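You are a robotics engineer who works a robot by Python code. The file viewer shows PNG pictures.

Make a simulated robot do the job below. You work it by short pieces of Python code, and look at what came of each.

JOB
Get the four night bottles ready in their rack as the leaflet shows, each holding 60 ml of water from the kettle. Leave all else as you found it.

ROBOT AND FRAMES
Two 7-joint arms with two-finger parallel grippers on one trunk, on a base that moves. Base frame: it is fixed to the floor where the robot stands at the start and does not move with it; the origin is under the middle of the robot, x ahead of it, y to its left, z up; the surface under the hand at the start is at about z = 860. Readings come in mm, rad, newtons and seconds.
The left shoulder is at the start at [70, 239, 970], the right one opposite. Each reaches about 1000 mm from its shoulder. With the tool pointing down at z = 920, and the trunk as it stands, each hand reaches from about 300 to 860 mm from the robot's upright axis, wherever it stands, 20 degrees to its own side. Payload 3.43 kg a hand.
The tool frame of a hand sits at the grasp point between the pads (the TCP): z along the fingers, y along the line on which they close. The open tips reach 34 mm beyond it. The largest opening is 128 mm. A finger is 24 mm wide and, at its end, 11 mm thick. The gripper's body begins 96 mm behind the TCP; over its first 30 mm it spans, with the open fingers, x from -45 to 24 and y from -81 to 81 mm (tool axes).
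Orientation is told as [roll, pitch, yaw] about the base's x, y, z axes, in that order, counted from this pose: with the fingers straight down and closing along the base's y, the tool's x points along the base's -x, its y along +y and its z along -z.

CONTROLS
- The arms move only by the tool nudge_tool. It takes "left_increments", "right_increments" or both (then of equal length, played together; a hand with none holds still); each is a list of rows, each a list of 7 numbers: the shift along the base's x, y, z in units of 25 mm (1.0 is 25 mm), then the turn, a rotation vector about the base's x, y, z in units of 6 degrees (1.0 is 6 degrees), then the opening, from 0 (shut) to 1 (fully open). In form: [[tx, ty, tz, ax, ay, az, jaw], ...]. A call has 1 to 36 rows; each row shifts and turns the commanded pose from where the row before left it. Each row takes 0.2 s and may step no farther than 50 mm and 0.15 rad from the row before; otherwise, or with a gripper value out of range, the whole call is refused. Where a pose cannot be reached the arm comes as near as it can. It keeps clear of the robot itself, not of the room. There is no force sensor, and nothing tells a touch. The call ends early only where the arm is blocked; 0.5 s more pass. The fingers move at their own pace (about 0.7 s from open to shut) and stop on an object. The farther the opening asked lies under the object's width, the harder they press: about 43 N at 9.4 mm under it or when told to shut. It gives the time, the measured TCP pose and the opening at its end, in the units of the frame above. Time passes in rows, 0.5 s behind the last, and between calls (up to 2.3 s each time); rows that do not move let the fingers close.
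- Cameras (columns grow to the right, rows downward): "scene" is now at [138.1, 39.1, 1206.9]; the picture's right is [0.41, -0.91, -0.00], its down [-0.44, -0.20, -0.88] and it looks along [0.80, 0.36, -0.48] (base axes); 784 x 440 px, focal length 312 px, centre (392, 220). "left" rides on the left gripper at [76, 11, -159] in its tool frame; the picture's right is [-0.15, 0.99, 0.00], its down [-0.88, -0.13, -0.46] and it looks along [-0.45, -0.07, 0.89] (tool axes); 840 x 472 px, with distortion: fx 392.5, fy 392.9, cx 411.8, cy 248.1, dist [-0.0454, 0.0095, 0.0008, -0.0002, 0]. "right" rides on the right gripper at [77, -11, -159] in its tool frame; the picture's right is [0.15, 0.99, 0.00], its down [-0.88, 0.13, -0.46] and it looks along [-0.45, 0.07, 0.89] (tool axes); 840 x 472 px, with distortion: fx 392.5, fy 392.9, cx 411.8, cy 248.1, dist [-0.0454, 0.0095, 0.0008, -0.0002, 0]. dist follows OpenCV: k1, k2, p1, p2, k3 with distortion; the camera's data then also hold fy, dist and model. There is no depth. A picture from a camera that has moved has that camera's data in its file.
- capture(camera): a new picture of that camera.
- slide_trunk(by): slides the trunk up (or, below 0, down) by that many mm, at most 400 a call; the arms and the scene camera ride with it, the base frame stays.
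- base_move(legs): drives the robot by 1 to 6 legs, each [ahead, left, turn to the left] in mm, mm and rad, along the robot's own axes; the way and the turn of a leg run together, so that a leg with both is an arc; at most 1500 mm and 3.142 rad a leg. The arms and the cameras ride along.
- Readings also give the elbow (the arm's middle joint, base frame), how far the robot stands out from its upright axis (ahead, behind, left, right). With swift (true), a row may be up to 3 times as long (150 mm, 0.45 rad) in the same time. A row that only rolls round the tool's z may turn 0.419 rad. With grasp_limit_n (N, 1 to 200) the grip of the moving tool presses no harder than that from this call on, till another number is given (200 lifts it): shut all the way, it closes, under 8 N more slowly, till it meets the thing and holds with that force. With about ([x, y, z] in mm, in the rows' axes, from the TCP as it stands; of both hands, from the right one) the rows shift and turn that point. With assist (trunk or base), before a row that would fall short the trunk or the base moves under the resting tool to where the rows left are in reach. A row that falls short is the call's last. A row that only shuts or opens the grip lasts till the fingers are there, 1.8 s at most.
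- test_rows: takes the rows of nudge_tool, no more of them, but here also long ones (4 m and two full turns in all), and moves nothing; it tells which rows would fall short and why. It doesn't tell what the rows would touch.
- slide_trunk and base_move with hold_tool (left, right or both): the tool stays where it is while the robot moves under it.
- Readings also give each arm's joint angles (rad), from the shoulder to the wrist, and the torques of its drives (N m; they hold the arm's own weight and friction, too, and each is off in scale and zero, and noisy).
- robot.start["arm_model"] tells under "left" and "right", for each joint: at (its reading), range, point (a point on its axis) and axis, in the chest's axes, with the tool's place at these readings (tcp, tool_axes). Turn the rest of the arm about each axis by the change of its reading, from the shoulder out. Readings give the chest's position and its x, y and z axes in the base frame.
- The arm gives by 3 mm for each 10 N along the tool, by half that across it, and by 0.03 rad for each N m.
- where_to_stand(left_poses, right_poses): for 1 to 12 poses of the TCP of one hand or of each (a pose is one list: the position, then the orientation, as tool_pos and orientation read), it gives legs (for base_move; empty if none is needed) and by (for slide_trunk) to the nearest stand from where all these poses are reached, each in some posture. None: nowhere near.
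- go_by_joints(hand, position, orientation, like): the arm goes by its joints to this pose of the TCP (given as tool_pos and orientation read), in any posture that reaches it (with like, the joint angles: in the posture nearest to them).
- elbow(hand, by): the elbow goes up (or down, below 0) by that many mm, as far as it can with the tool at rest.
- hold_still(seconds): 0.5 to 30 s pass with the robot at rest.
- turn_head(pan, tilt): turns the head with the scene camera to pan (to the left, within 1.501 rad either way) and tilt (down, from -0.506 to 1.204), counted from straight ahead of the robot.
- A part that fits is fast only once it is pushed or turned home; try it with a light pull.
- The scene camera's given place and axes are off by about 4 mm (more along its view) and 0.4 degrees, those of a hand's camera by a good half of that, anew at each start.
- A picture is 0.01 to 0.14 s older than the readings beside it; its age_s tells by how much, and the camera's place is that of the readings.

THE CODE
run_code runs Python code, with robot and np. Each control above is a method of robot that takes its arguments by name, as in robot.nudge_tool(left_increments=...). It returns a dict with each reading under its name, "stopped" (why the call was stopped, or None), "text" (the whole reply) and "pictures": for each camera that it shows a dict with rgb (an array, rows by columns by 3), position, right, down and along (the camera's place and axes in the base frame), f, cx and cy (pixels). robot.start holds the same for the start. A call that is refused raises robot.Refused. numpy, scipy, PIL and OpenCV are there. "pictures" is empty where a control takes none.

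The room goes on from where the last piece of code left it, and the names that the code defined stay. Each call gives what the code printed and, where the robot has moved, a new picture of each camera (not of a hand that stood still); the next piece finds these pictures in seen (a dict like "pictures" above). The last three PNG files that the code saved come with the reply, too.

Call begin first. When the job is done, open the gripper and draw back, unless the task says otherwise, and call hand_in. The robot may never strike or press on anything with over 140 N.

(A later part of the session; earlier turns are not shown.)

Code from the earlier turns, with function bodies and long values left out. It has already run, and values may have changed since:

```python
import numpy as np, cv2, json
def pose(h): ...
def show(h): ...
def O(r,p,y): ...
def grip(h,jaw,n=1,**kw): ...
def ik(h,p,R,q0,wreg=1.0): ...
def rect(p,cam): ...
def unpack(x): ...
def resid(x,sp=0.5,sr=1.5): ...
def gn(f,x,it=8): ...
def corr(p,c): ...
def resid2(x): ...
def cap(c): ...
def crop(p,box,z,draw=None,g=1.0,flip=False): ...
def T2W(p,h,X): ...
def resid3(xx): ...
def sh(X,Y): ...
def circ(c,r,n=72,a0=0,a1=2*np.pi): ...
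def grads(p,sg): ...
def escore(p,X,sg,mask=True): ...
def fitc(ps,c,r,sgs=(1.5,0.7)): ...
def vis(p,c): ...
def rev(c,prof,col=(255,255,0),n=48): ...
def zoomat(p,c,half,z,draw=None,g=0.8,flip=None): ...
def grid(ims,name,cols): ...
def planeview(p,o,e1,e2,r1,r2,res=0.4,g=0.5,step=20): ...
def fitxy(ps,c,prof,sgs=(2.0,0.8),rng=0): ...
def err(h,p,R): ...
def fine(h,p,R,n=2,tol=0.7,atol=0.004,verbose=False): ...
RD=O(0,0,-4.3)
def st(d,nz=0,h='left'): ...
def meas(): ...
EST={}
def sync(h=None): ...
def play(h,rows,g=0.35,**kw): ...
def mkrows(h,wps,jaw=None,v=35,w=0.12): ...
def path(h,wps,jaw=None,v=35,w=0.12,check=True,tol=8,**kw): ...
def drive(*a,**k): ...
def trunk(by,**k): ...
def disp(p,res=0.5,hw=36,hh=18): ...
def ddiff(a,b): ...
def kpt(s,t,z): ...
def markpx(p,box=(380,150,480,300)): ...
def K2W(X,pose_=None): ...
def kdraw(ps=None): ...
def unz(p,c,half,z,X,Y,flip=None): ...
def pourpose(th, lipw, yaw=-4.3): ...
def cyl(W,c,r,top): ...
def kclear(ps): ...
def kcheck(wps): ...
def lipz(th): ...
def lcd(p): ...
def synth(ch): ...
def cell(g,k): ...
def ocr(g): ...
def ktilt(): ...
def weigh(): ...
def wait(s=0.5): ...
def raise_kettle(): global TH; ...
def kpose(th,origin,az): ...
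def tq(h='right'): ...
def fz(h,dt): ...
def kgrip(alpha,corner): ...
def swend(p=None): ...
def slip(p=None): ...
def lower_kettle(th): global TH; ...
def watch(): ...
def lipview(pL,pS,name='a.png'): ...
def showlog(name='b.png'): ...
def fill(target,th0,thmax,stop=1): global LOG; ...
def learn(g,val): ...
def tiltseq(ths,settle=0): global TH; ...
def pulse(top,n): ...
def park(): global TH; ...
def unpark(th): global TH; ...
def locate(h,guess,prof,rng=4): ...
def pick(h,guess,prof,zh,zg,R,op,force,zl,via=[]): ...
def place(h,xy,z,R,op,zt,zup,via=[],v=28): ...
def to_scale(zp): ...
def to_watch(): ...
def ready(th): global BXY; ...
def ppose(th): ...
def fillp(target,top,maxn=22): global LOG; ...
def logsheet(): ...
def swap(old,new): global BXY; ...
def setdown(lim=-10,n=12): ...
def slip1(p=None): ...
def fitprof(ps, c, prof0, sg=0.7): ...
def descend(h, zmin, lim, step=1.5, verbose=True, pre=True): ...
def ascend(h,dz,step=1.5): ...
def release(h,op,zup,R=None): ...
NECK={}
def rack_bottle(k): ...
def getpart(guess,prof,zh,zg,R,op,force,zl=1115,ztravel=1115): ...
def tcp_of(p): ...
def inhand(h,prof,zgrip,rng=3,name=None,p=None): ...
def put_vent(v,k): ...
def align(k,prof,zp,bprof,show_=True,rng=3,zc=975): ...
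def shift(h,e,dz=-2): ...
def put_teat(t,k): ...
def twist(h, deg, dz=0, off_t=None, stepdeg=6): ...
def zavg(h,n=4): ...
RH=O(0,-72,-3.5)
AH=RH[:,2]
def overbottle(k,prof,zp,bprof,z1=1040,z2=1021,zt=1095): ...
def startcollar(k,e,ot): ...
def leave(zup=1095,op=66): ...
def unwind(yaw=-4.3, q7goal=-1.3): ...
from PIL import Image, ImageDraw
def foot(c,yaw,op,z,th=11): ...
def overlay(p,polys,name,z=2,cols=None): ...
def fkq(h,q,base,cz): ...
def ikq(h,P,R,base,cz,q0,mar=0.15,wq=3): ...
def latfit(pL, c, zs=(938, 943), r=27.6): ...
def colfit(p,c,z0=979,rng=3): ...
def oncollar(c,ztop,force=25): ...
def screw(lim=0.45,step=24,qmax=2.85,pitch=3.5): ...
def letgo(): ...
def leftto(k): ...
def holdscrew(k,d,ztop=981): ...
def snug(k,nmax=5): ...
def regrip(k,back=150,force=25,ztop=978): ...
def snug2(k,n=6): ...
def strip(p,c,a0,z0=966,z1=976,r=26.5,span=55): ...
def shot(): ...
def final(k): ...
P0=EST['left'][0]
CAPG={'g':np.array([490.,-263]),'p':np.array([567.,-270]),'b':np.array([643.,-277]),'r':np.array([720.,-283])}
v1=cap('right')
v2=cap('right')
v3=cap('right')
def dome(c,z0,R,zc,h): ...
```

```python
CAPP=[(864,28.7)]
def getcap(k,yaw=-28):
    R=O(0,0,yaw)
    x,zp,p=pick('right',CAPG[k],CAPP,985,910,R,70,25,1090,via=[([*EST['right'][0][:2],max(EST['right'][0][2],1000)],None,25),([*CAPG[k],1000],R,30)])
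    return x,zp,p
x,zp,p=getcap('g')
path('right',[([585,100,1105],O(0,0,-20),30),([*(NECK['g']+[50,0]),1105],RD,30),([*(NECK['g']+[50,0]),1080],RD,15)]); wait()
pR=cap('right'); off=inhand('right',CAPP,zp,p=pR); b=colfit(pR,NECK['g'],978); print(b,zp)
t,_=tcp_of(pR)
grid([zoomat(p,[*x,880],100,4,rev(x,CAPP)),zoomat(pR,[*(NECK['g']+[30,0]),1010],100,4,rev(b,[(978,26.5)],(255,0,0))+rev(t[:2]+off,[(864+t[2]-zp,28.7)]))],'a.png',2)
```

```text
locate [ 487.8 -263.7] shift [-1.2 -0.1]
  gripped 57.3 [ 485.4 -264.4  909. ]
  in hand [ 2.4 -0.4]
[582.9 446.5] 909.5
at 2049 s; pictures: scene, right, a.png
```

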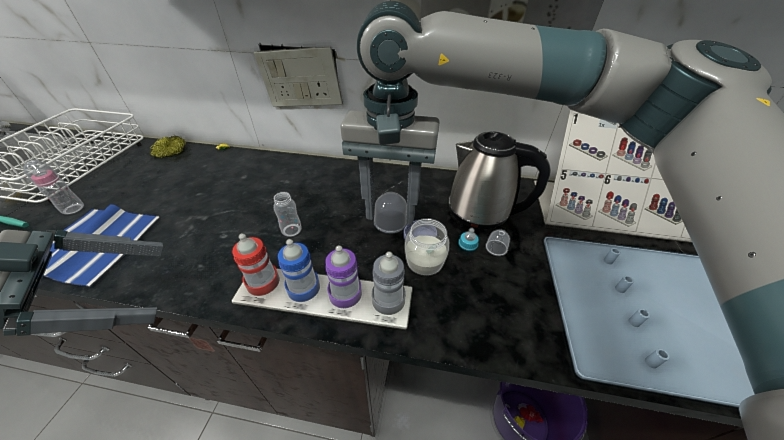

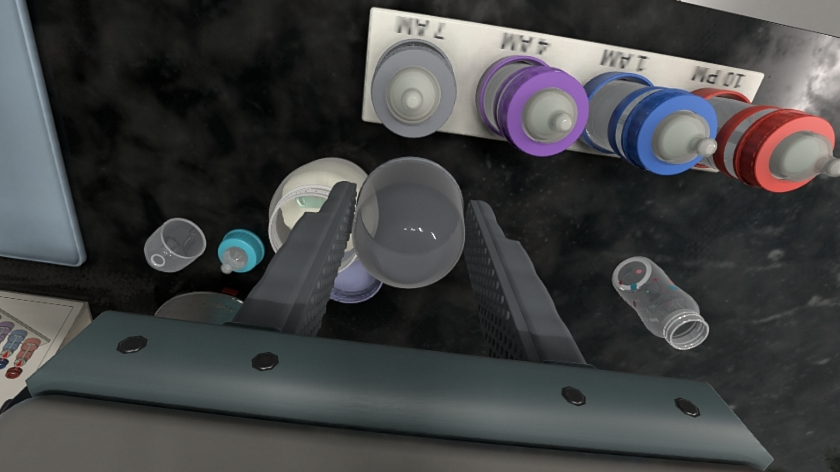

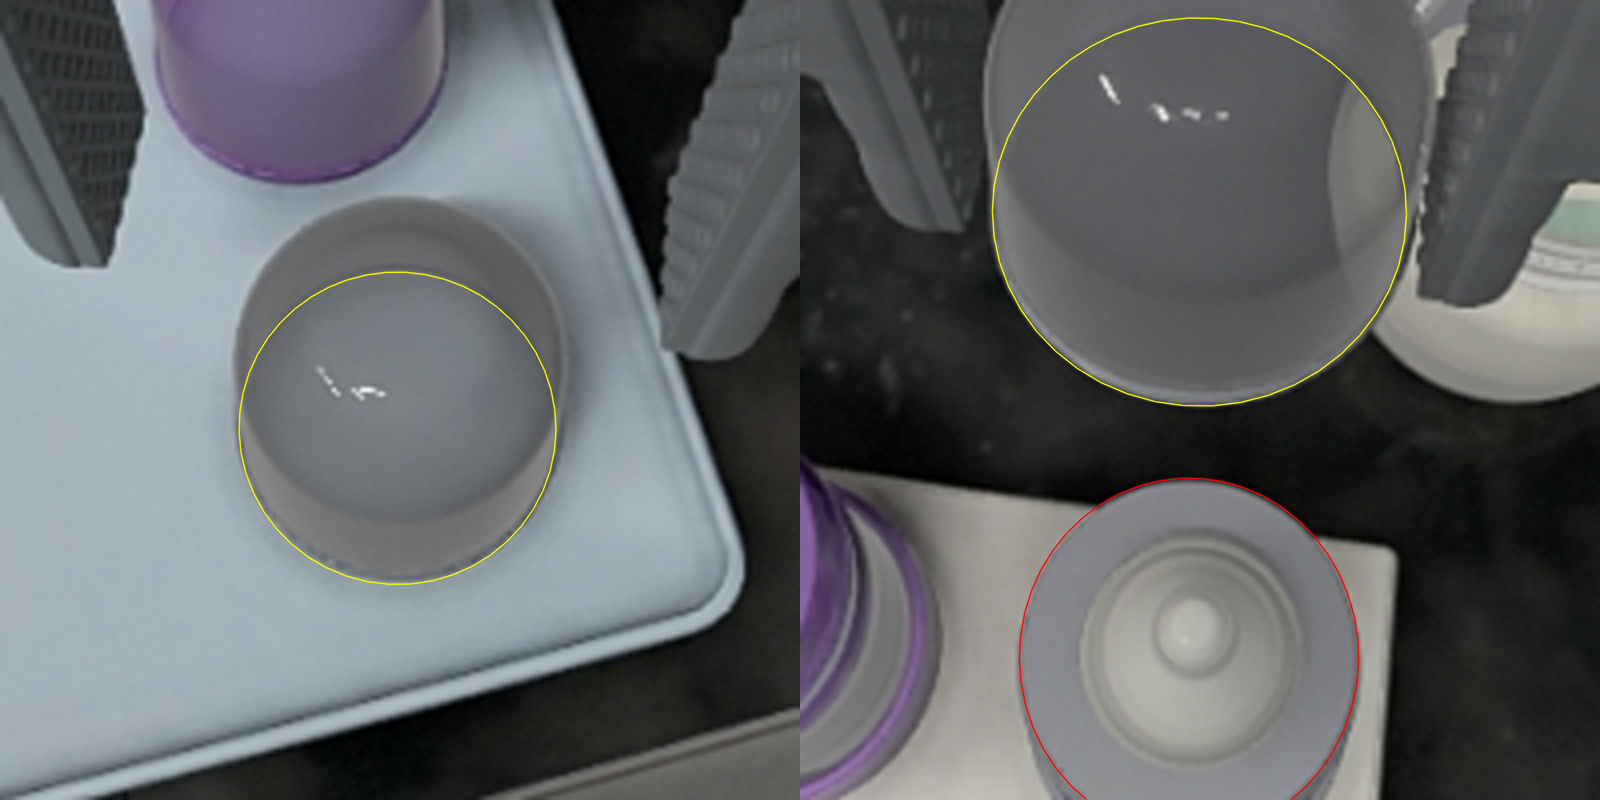

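```python
tgt=b-off
path('right',[([*tgt,1080],RD,15),([*tgt,1050],RD,10),([*tgt,1033],RD,6)]); wait(); show('right')
def capview(k,b,name='a.png'):
    pR=cap('right'); pL=cap('left'); t,_=tcp_of(pR); pr=[(864+t[2]-zp,28.7)]
    b2=fitxy([pR],b,[(978,26.5),(978,16.8)],rng=2); print('  bottle seen',b2,'less cap',b2-t[:2]-off,'| earlier fix less cap',b-t[:2]-off)
    grid([zoomat(pR,[*b,985],80,5,rev(b2,[(978,26.5)],(255,0,0))+rev(t[:2]+off,pr)),zoomat(pL,[*b,980],50,8)],name,2); return b2-t[:2]-off
e=capview('g',b)
```

```text
right [ 581.8  446.9 1032.5] [-0.2  0.1 -4.4] w 57.3 q [1.693, 0.3, -1.506, 1.983, -1.426, 1.616, -1.278] el [617.2, 109.9, 1253.1] t 2052.8
  bottle seen [583.7 444.3] less cap [-0.9 -0.2] | earlier fix less cap [-1.7  2. ]
at 2053 s; pictures: scene, right, a.png
```

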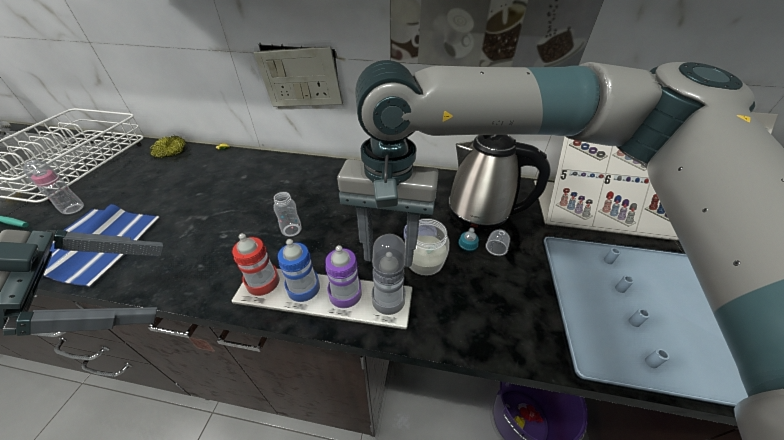

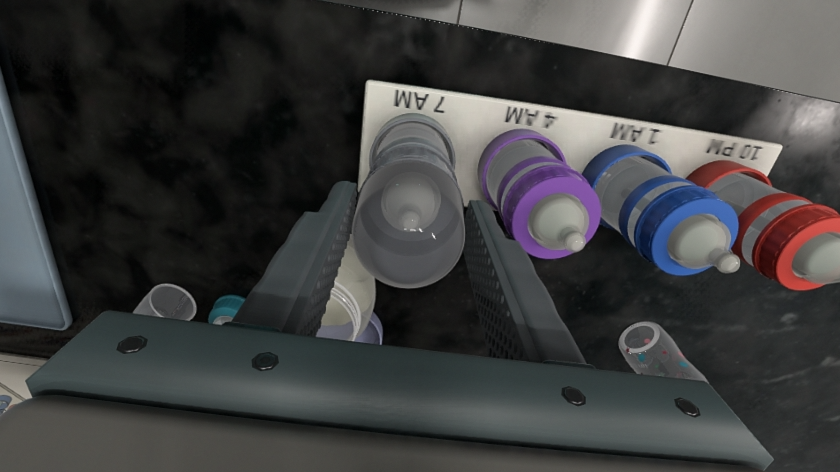

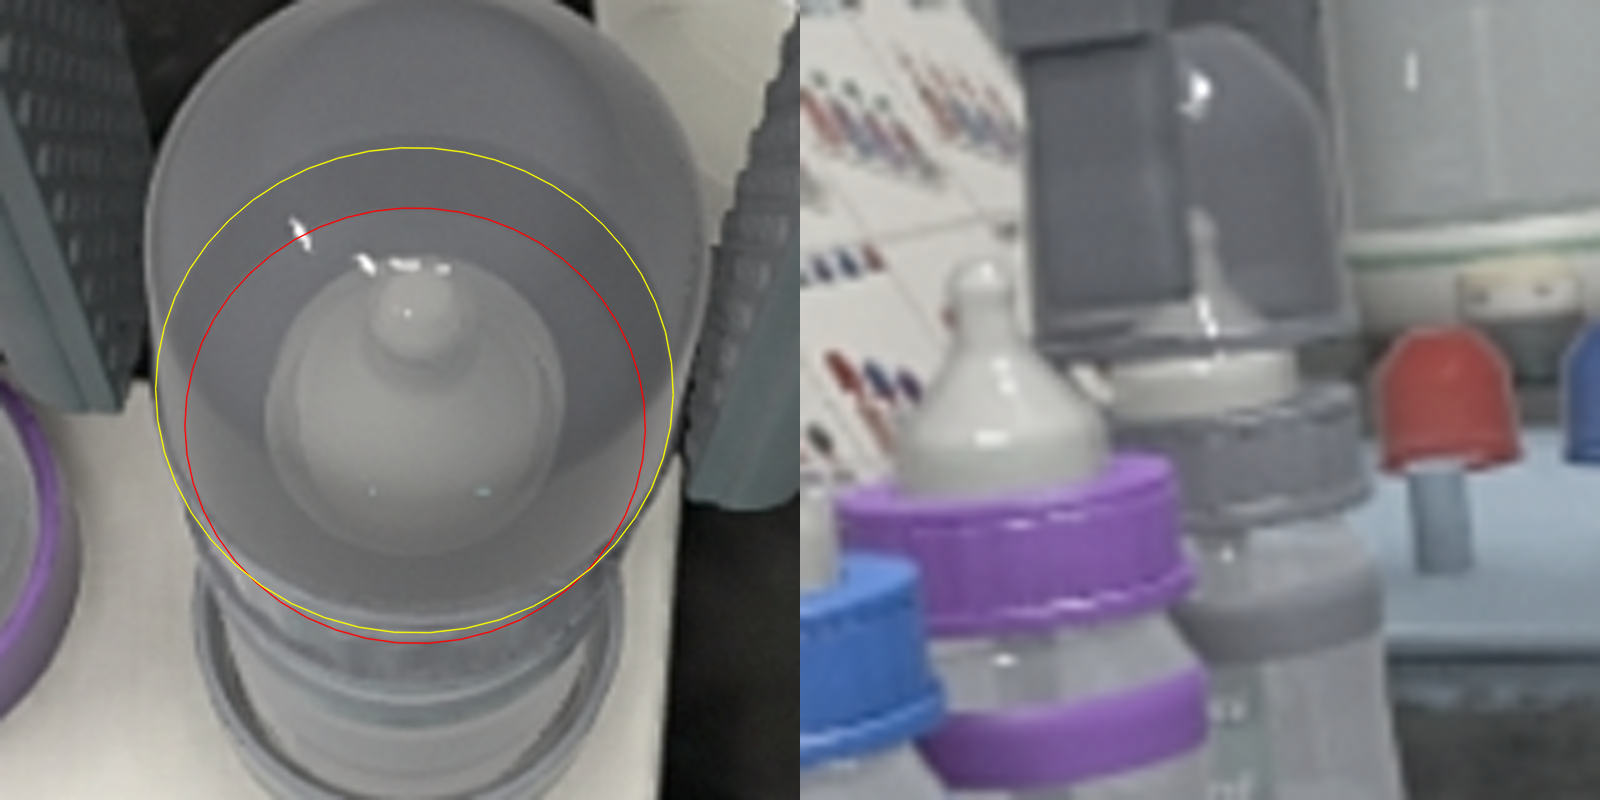

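```python
shift('right',[-1.3,0.1],-2); grip('right',0,1,grasp_limit_n=35)
f=descend('right',1000,20,step=1.5)
show('right'); e=capview('g',b)
```

```text
cmd z, read z, N: 1027.9/1027.2/0.8 1026.4/1027.0/0.4 1024.9/1024.6/0.3 1023.4/1024.2/-0.6 1021.9/1022.4/1.8 1020.4/1021.4/0.7 1018.9/1018.6/1.4 1017.4/1018.1/1.0 1015.9/1014.5/1.3 1014.4/1014.0/1.5 1012.9/1013.7/1.3 1011.4/1012.0/1.3 1009.9/1009.6/1.3 1008.4/1008.8/1.4 1006.9/1008.5/6.3 1005.4/1008.4/11.9 1003.9/1008.3/14.0 1002.4/1007.7/18.3 1000.9/1007.5/22.7
right [ 580.3  447.1 1007.5] [-0.3 -0.2 -4.4] w 57.0 q [1.653, 0.297, -1.536, 1.995, -1.48, 1.597, -1.267] el [619.7, 109.4, 1236.5] t 2068.4
  bottle seen [585.6 444.9] less cap [ 4.7 -1.2] | earlier fix less cap [2.  0.5]
at 2068 s; pictures: scene, right, a.png
```

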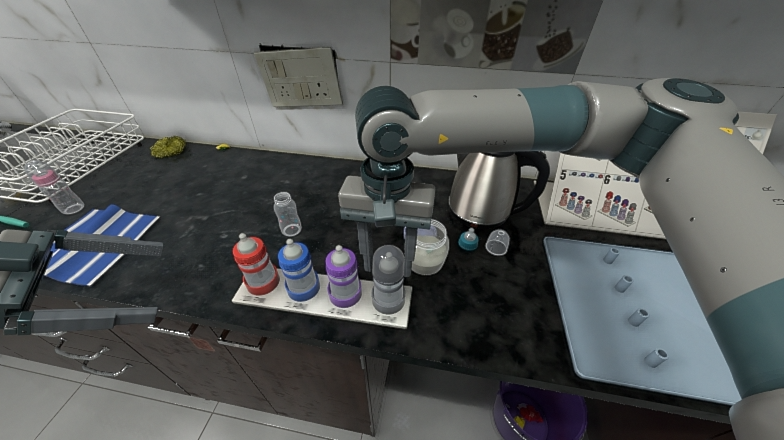

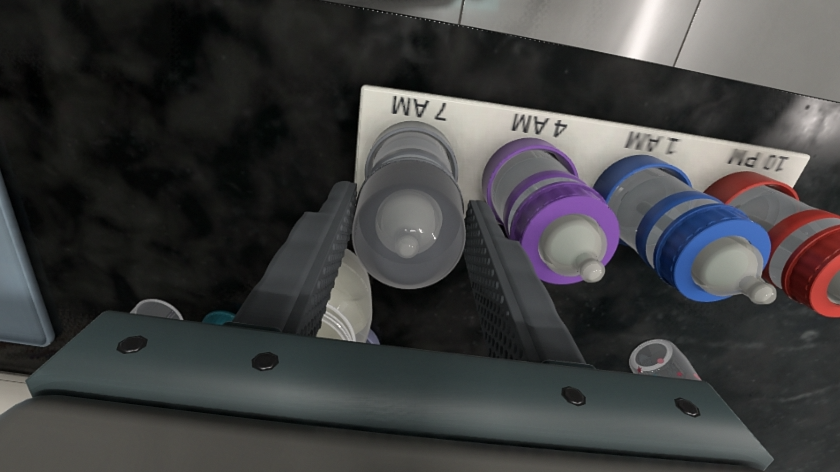

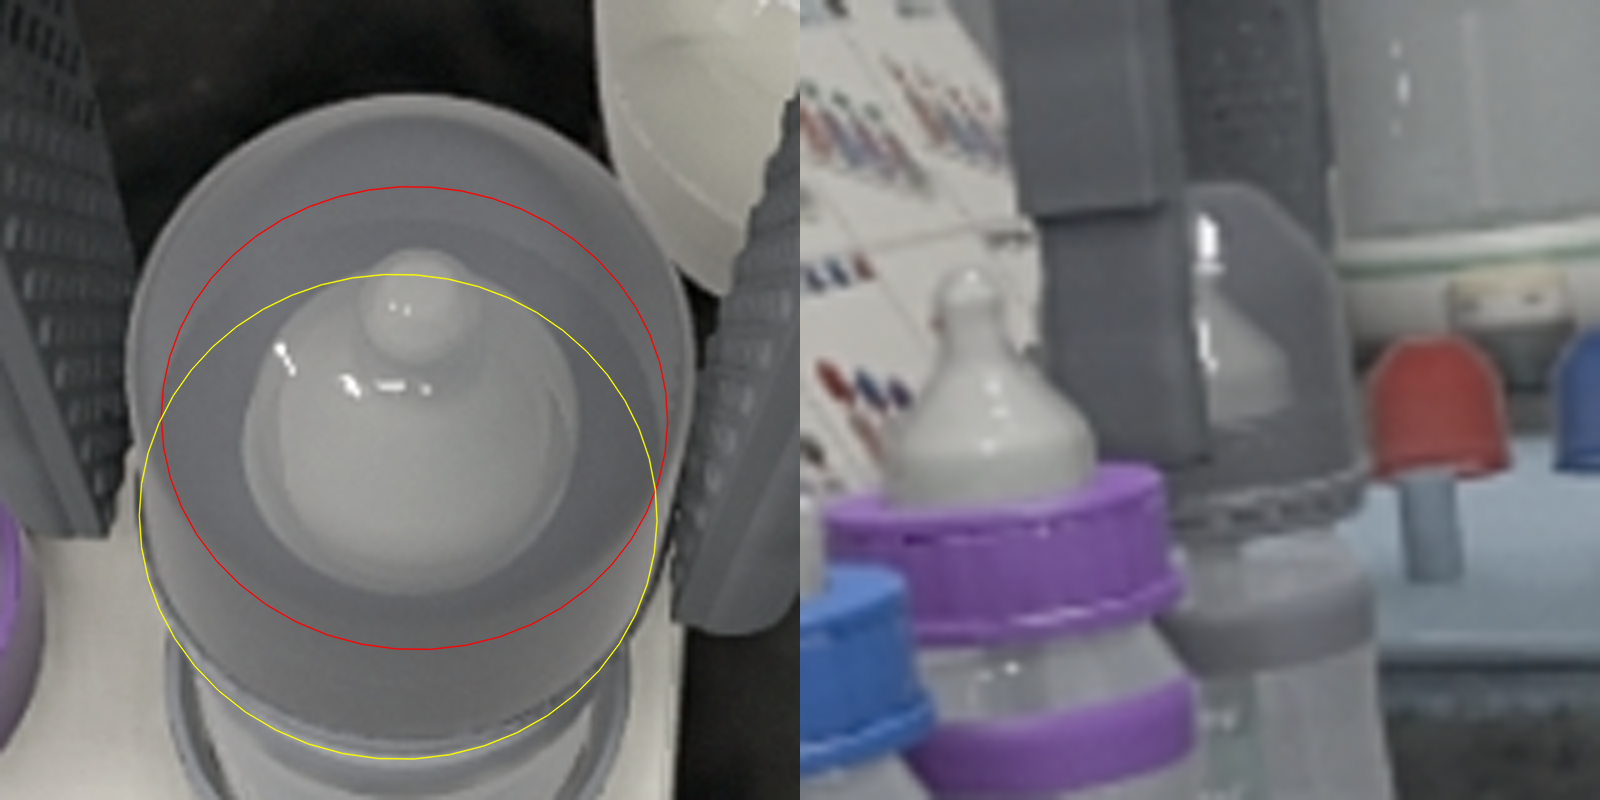

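```python
p0=cap('left')
ascend('right',14,2)
p1=cap('left'); show('right')
grid([zoomat(p,[*b,960],45,8) for p in(p0,p1)],'a.png',2)
```

```text
up: cmd z, read z, N: 1002.9/1007.5/5.9 1004.9/1007.5/11.9 1006.9/1007.6/17.3 1008.9/1008.4/21.8 1010.9/1010.2/26.3 1012.9/1012.1/26.1 1014.9/1012.8/27.2
right [ 578.8  446.2 1012.8] [-0.2  0.  -4.4] w 57.0 q [1.662, 0.298, -1.525, 1.997, -1.464, 1.602, -1.265] el [621.0, 110.0, 1236.4] t 2073.7
at 2074 s; pictures: scene, right, a.png
```

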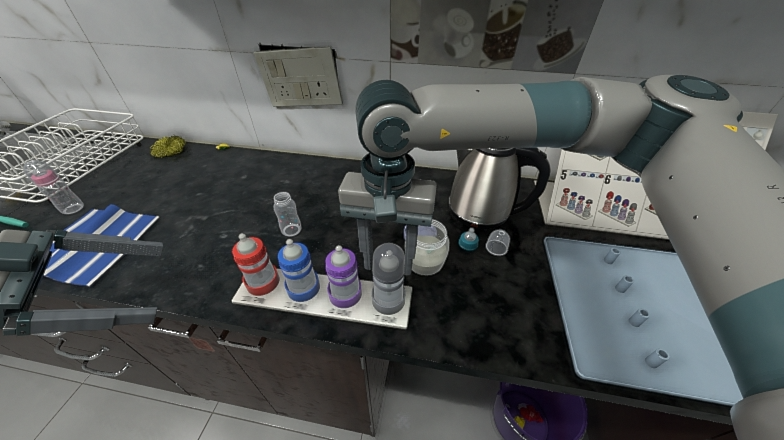

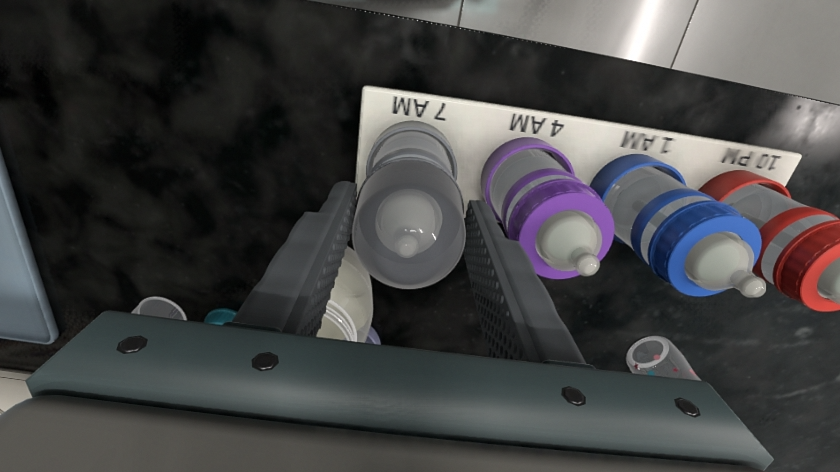

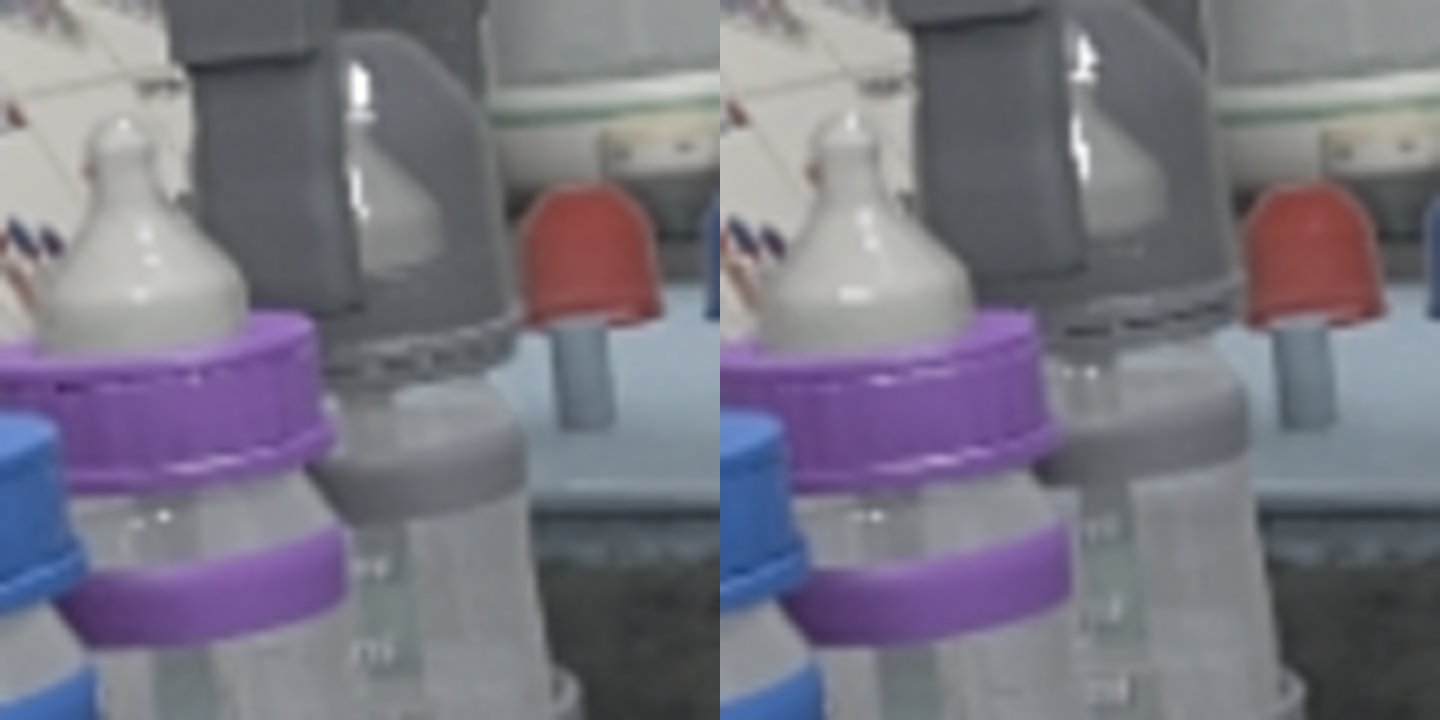

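```python
grip('right',0,1,grasp_limit_n=45)
f=descend('right',994,35,step=1.5)
p2=cap('left'); show('right')
ascend('right',9,3)
p3=cap('left'); show('right'); print(tq())
grid([zoomat(p,[*b,960],45,8) for p in(p2,p3)],'a.png',2)
```

```text
cmd z, read z, N: 1011.9/1009.9/-0.3 1010.4/1009.1/-0.5 1008.9/1007.6/2.7 1007.4/1007.5/8.6 1005.9/1007.4/11.0 1004.4/1007.4/14.5 1002.9/1007.3/19.7 1001.4/1007.3/23.8 999.9/1007.3/29.7 998.4/1007.1/35.0
right [ 577.4  446.  1007.1] [-0.2 -0.2 -4.3] w 57.1 q [1.649, 0.297, -1.532, 1.997, -1.482, 1.599, -1.267] el [620.6, 113.3, 1236.1] t 2081.9
  up: cmd z, read z, N: 1001.4/1007.1/11.9 1004.4/1007.2/18.7 1007.4/1007.2/27.0
right [ 577.6  445.5 1007.2] [-0.1 -0.3 -4.2] w 57.1 q [1.649, 0.3, -1.531, 2.004, -1.482, 1.597, -1.262] el [623.2, 107.8, 1233.1] t 2084.2
[30.4  1.2  7.7  0.4 -0.   0.2 -0. ]
at 2084 s; pictures: scene, right, a.png
```

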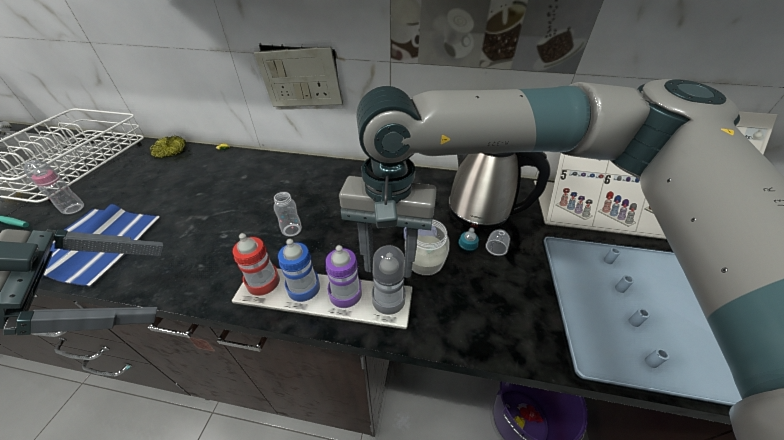

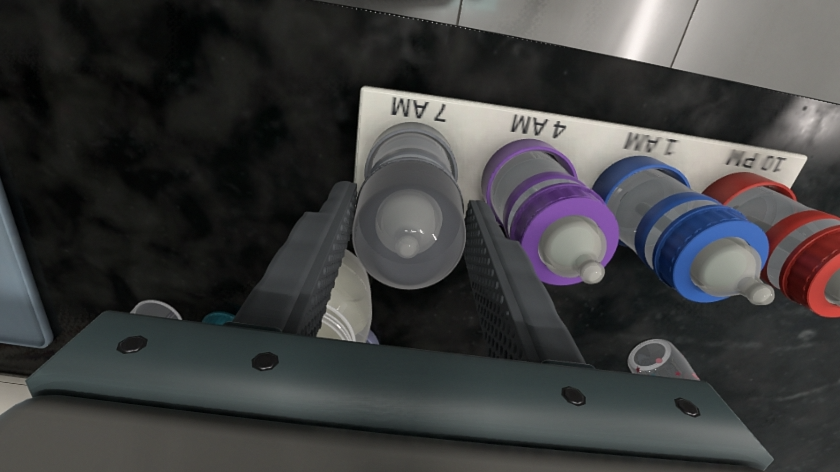

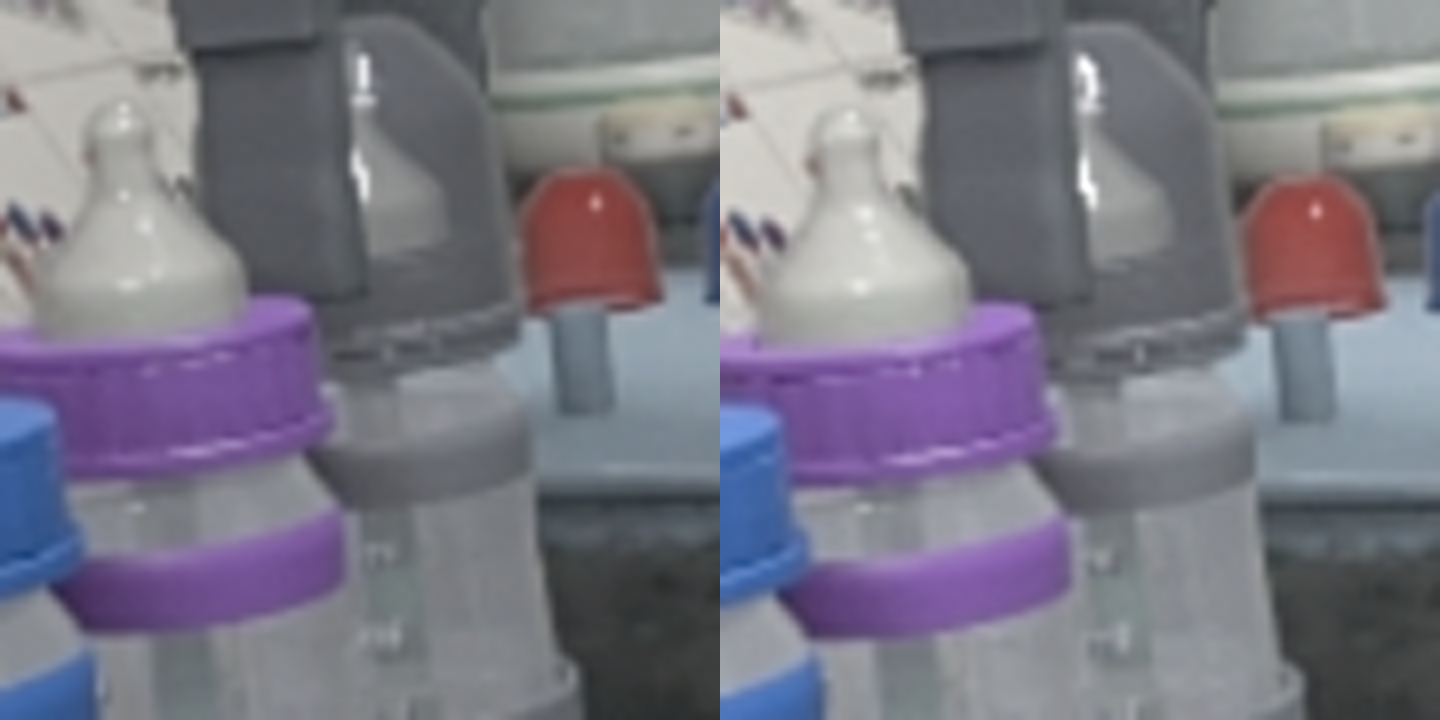

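```python
shift('right',[2,0.3],1.0)
release('right',67,1105,RD)
pg=cap('left'); pr_=cap('right')
def bringcap(k):
    global zp,off,b
    path('right',[([585,380,1105],RD,30),([580,100,1090],O(0,0,-20),35),([*CAPG[k],1060],O(0,0,-28),35)])
    x,zp,p=getcap(k)
    path('right',[([600,100,1105],O(0,0,-20),30),([620,380,1105],RD,30),([*(NECK[k]+[50,0]),1105],RD,30),([*(NECK[k]+[50,0]),1080],RD,15)]); wait()
    pR=cap('right'); off=inhand('right',CAPP,zp,p=pR); b=colfit(pR,NECK[k],978); print('  bottle',b,'zp',zp)
    t,_=tcp_of(pR)
    grid([zoomat(p,[*x,880],100,3,rev(x,CAPP)),zoomat(pR,[*(NECK[k]+[30,0]),1010],100,3,rev(b,[(978,26.5)],(255,0,0))+rev(t[:2]+off,[(864+t[2]-zp,28.7)]))],'b.png',2)
    if np.abs(off).max()>3.4: raise RuntimeError('cap off centre')
    tgt=b-off
    path('right',[([*tgt,1080],RD,15),([*tgt,1050],RD,10),([*tgt,1033],RD,6)]); wait(); show('right')
    return capview(k,b)
e=bringcap('p')
```

```text
locate [ 565.  -270.6] shift [-0.2 -0.1]
  gripped 57.3 [ 563.7 -270.7  910.5]
  in hand [ 0.3 -0.5]
  bottle [589.1 533.2] zp 910.3025
right [ 587.8  532.6 1033.2] [-0.1  0.2 -4.5] w 57.3 q [1.682, 0.099, -1.499, 1.77, -1.445, 1.63, -1.288] el [621.9, 193.4, 1248.3] t 2115.1
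  bottle seen [588.6 533.1] less cap [0.7 0.1] | earlier fix less cap [1.1 0.1]
at 2115 s; pictures: scene, right, b.png, a.png
```

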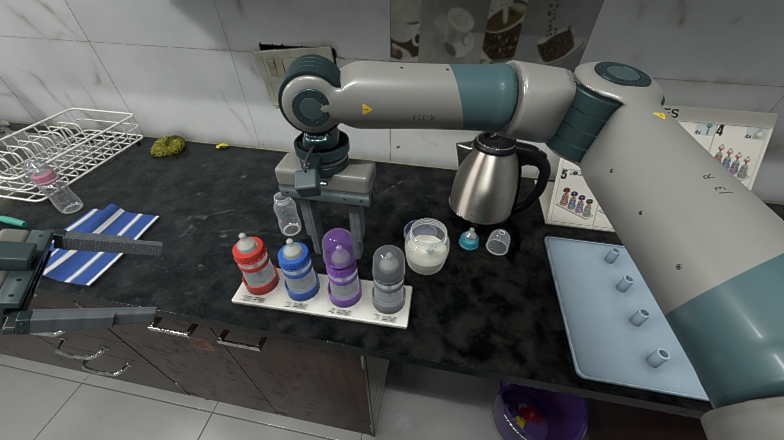

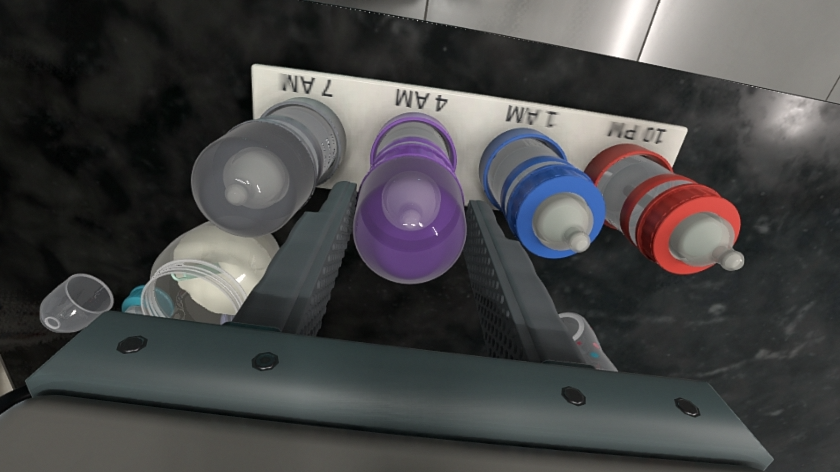

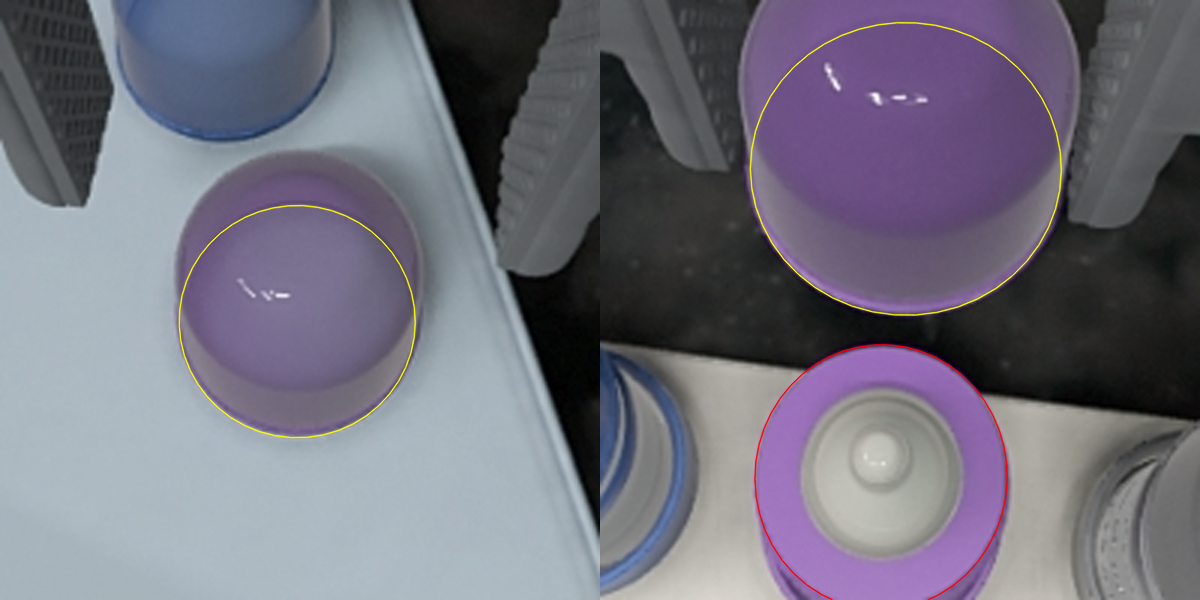

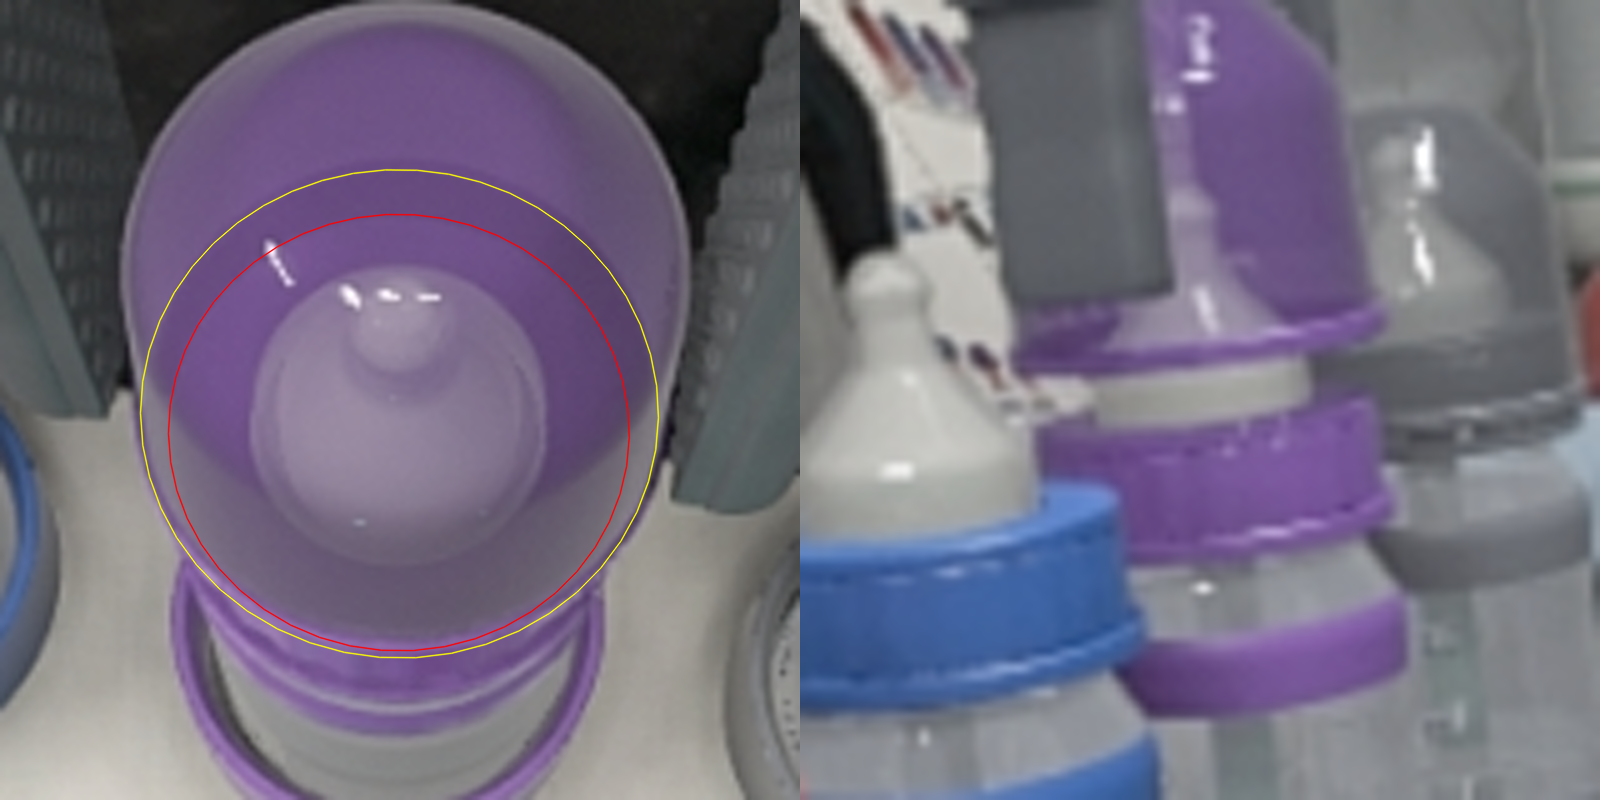

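```python
def presscap(k,e):
    shift('right',e*0.9,-2); grip('right',0,1,grasp_limit_n=45)
    f=descend('right',zp+103,10,step=3)
    if f>10: raise RuntimeError('cap caught high')
    f=descend('right',zp+85,30,step=1.5,pre=False); zs=pose('right')[0][2]; print('  seat at',zs-zp)
    pa=cap('left'); z0=EST['right'][0][2]
    ascend('right',16,4); pb=cap('left'); show('right')
    f=descend('right',z0,8,step=2)
    shift('right',[0,0],2.5); show('right')
    grid([zoomat(p,[*b,965],55,7) for p in(pa,pb)],'a.png',2)
presscap('p',e)
```

```text
cmd z, read z, N: 1026.6/1026.7/1.4 1023.6/1023.2/0.6 1020.6/1021.1/-0.3 1017.6/1019.3/1.2 1014.6/1015.6/1.0 1013.3/1014.5/0.4
  cmd z, read z, N: 1011.8/1013.3/-0.2 1010.3/1010.6/0.2 1008.8/1009.1/-0.4 1007.3/1008.9/4.8 1005.8/1008.9/10.6 1004.3/1009.5/14.1 1002.8/1009.5/17.7 1001.3/1009.4/22.7 999.8/1009.4/28.0 998.3/1009.3/30.8
  seat at 98.99749999999995
  up: cmd z, read z, N: 1002.3/1009.3/10.3 1006.3/1009.4/20.6 1010.3/1009.7/32.5 1014.3/1013.1/34.9
right [ 589.   533.4 1013.1] [ 0.1  0.1 -4.4] w 56.7 q [1.653, 0.101, -1.52, 1.78, -1.482, 1.609, -1.285] el [620.4, 194.2, 1236.7] t 2131.7
  cmd z, read z, N: 1010.8/1009.9/-0.3 1008.8/1008.7/1.1 1006.8/1008.6/8.7
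right [ 589.2  533.4 1008.7] [ 0.1  0.1 -4.4] w 56.7 q [1.648, 0.101, -1.524, 1.777, -1.487, 1.606, -1.288] el [622.1, 196.3, 1230.1] t 2135.4
at 2135 s; pictures: scene, right, a.png
```

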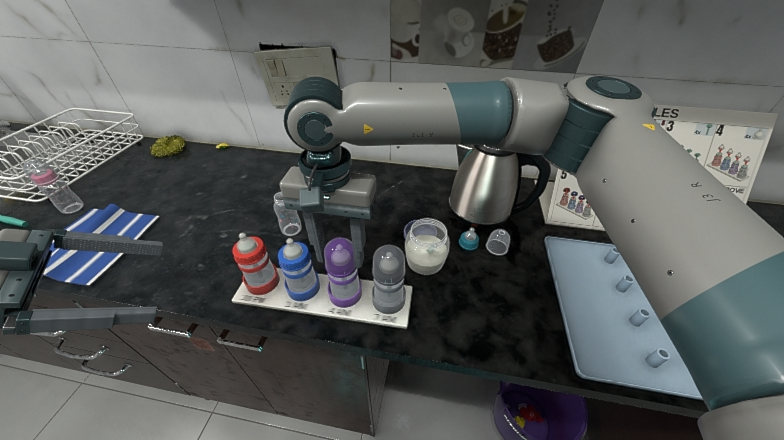

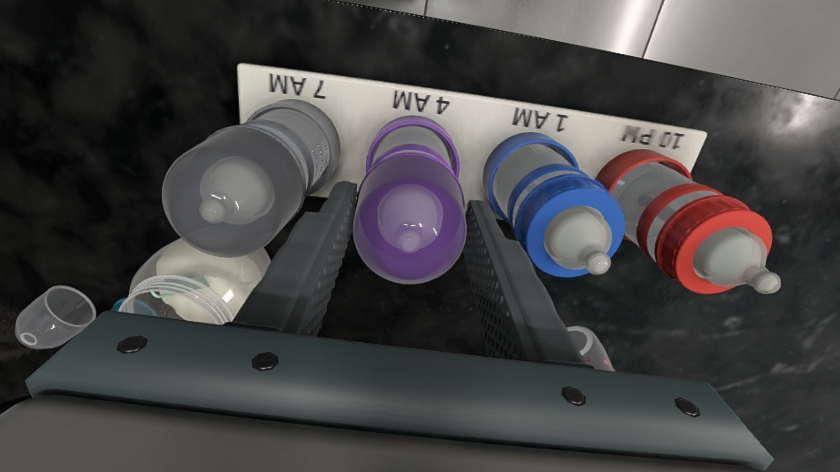

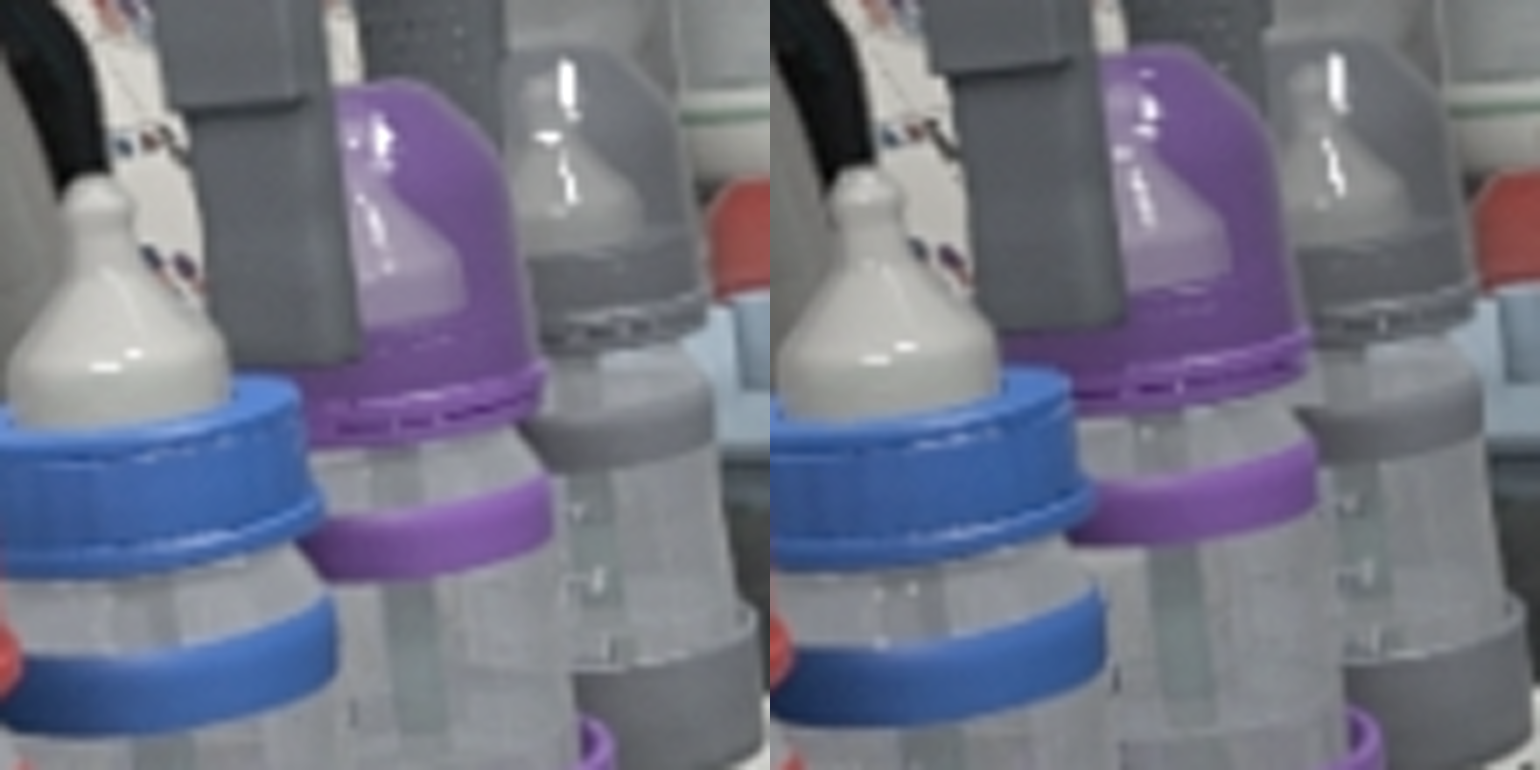

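```python
release('right',66,1105,RD)
e=bringcap('b')
```

```text
locate [ 641.2 -277.6] shift [-0.5 -0.8]
  gripped 57.3 [ 639.8 -276.5  909.7]
  in hand [ 1.1 -0.5]
  bottle [594.1 621.9] zp 909.85
right [ 592.3  622.1 1033.8] [ 0.2  0.1 -4.5] w 57.3 q [1.674, -0.105, -1.51, 1.51, -1.473, 1.621, -1.346] el [606.7, 283.3, 1249.9] t 2167.1
  bottle seen [596.6 622. ] less cap [3.5 0. ] | earlier fix less cap [ 1.  -0.1]
at 2167 s; pictures: scene, right, b.png, a.png
```

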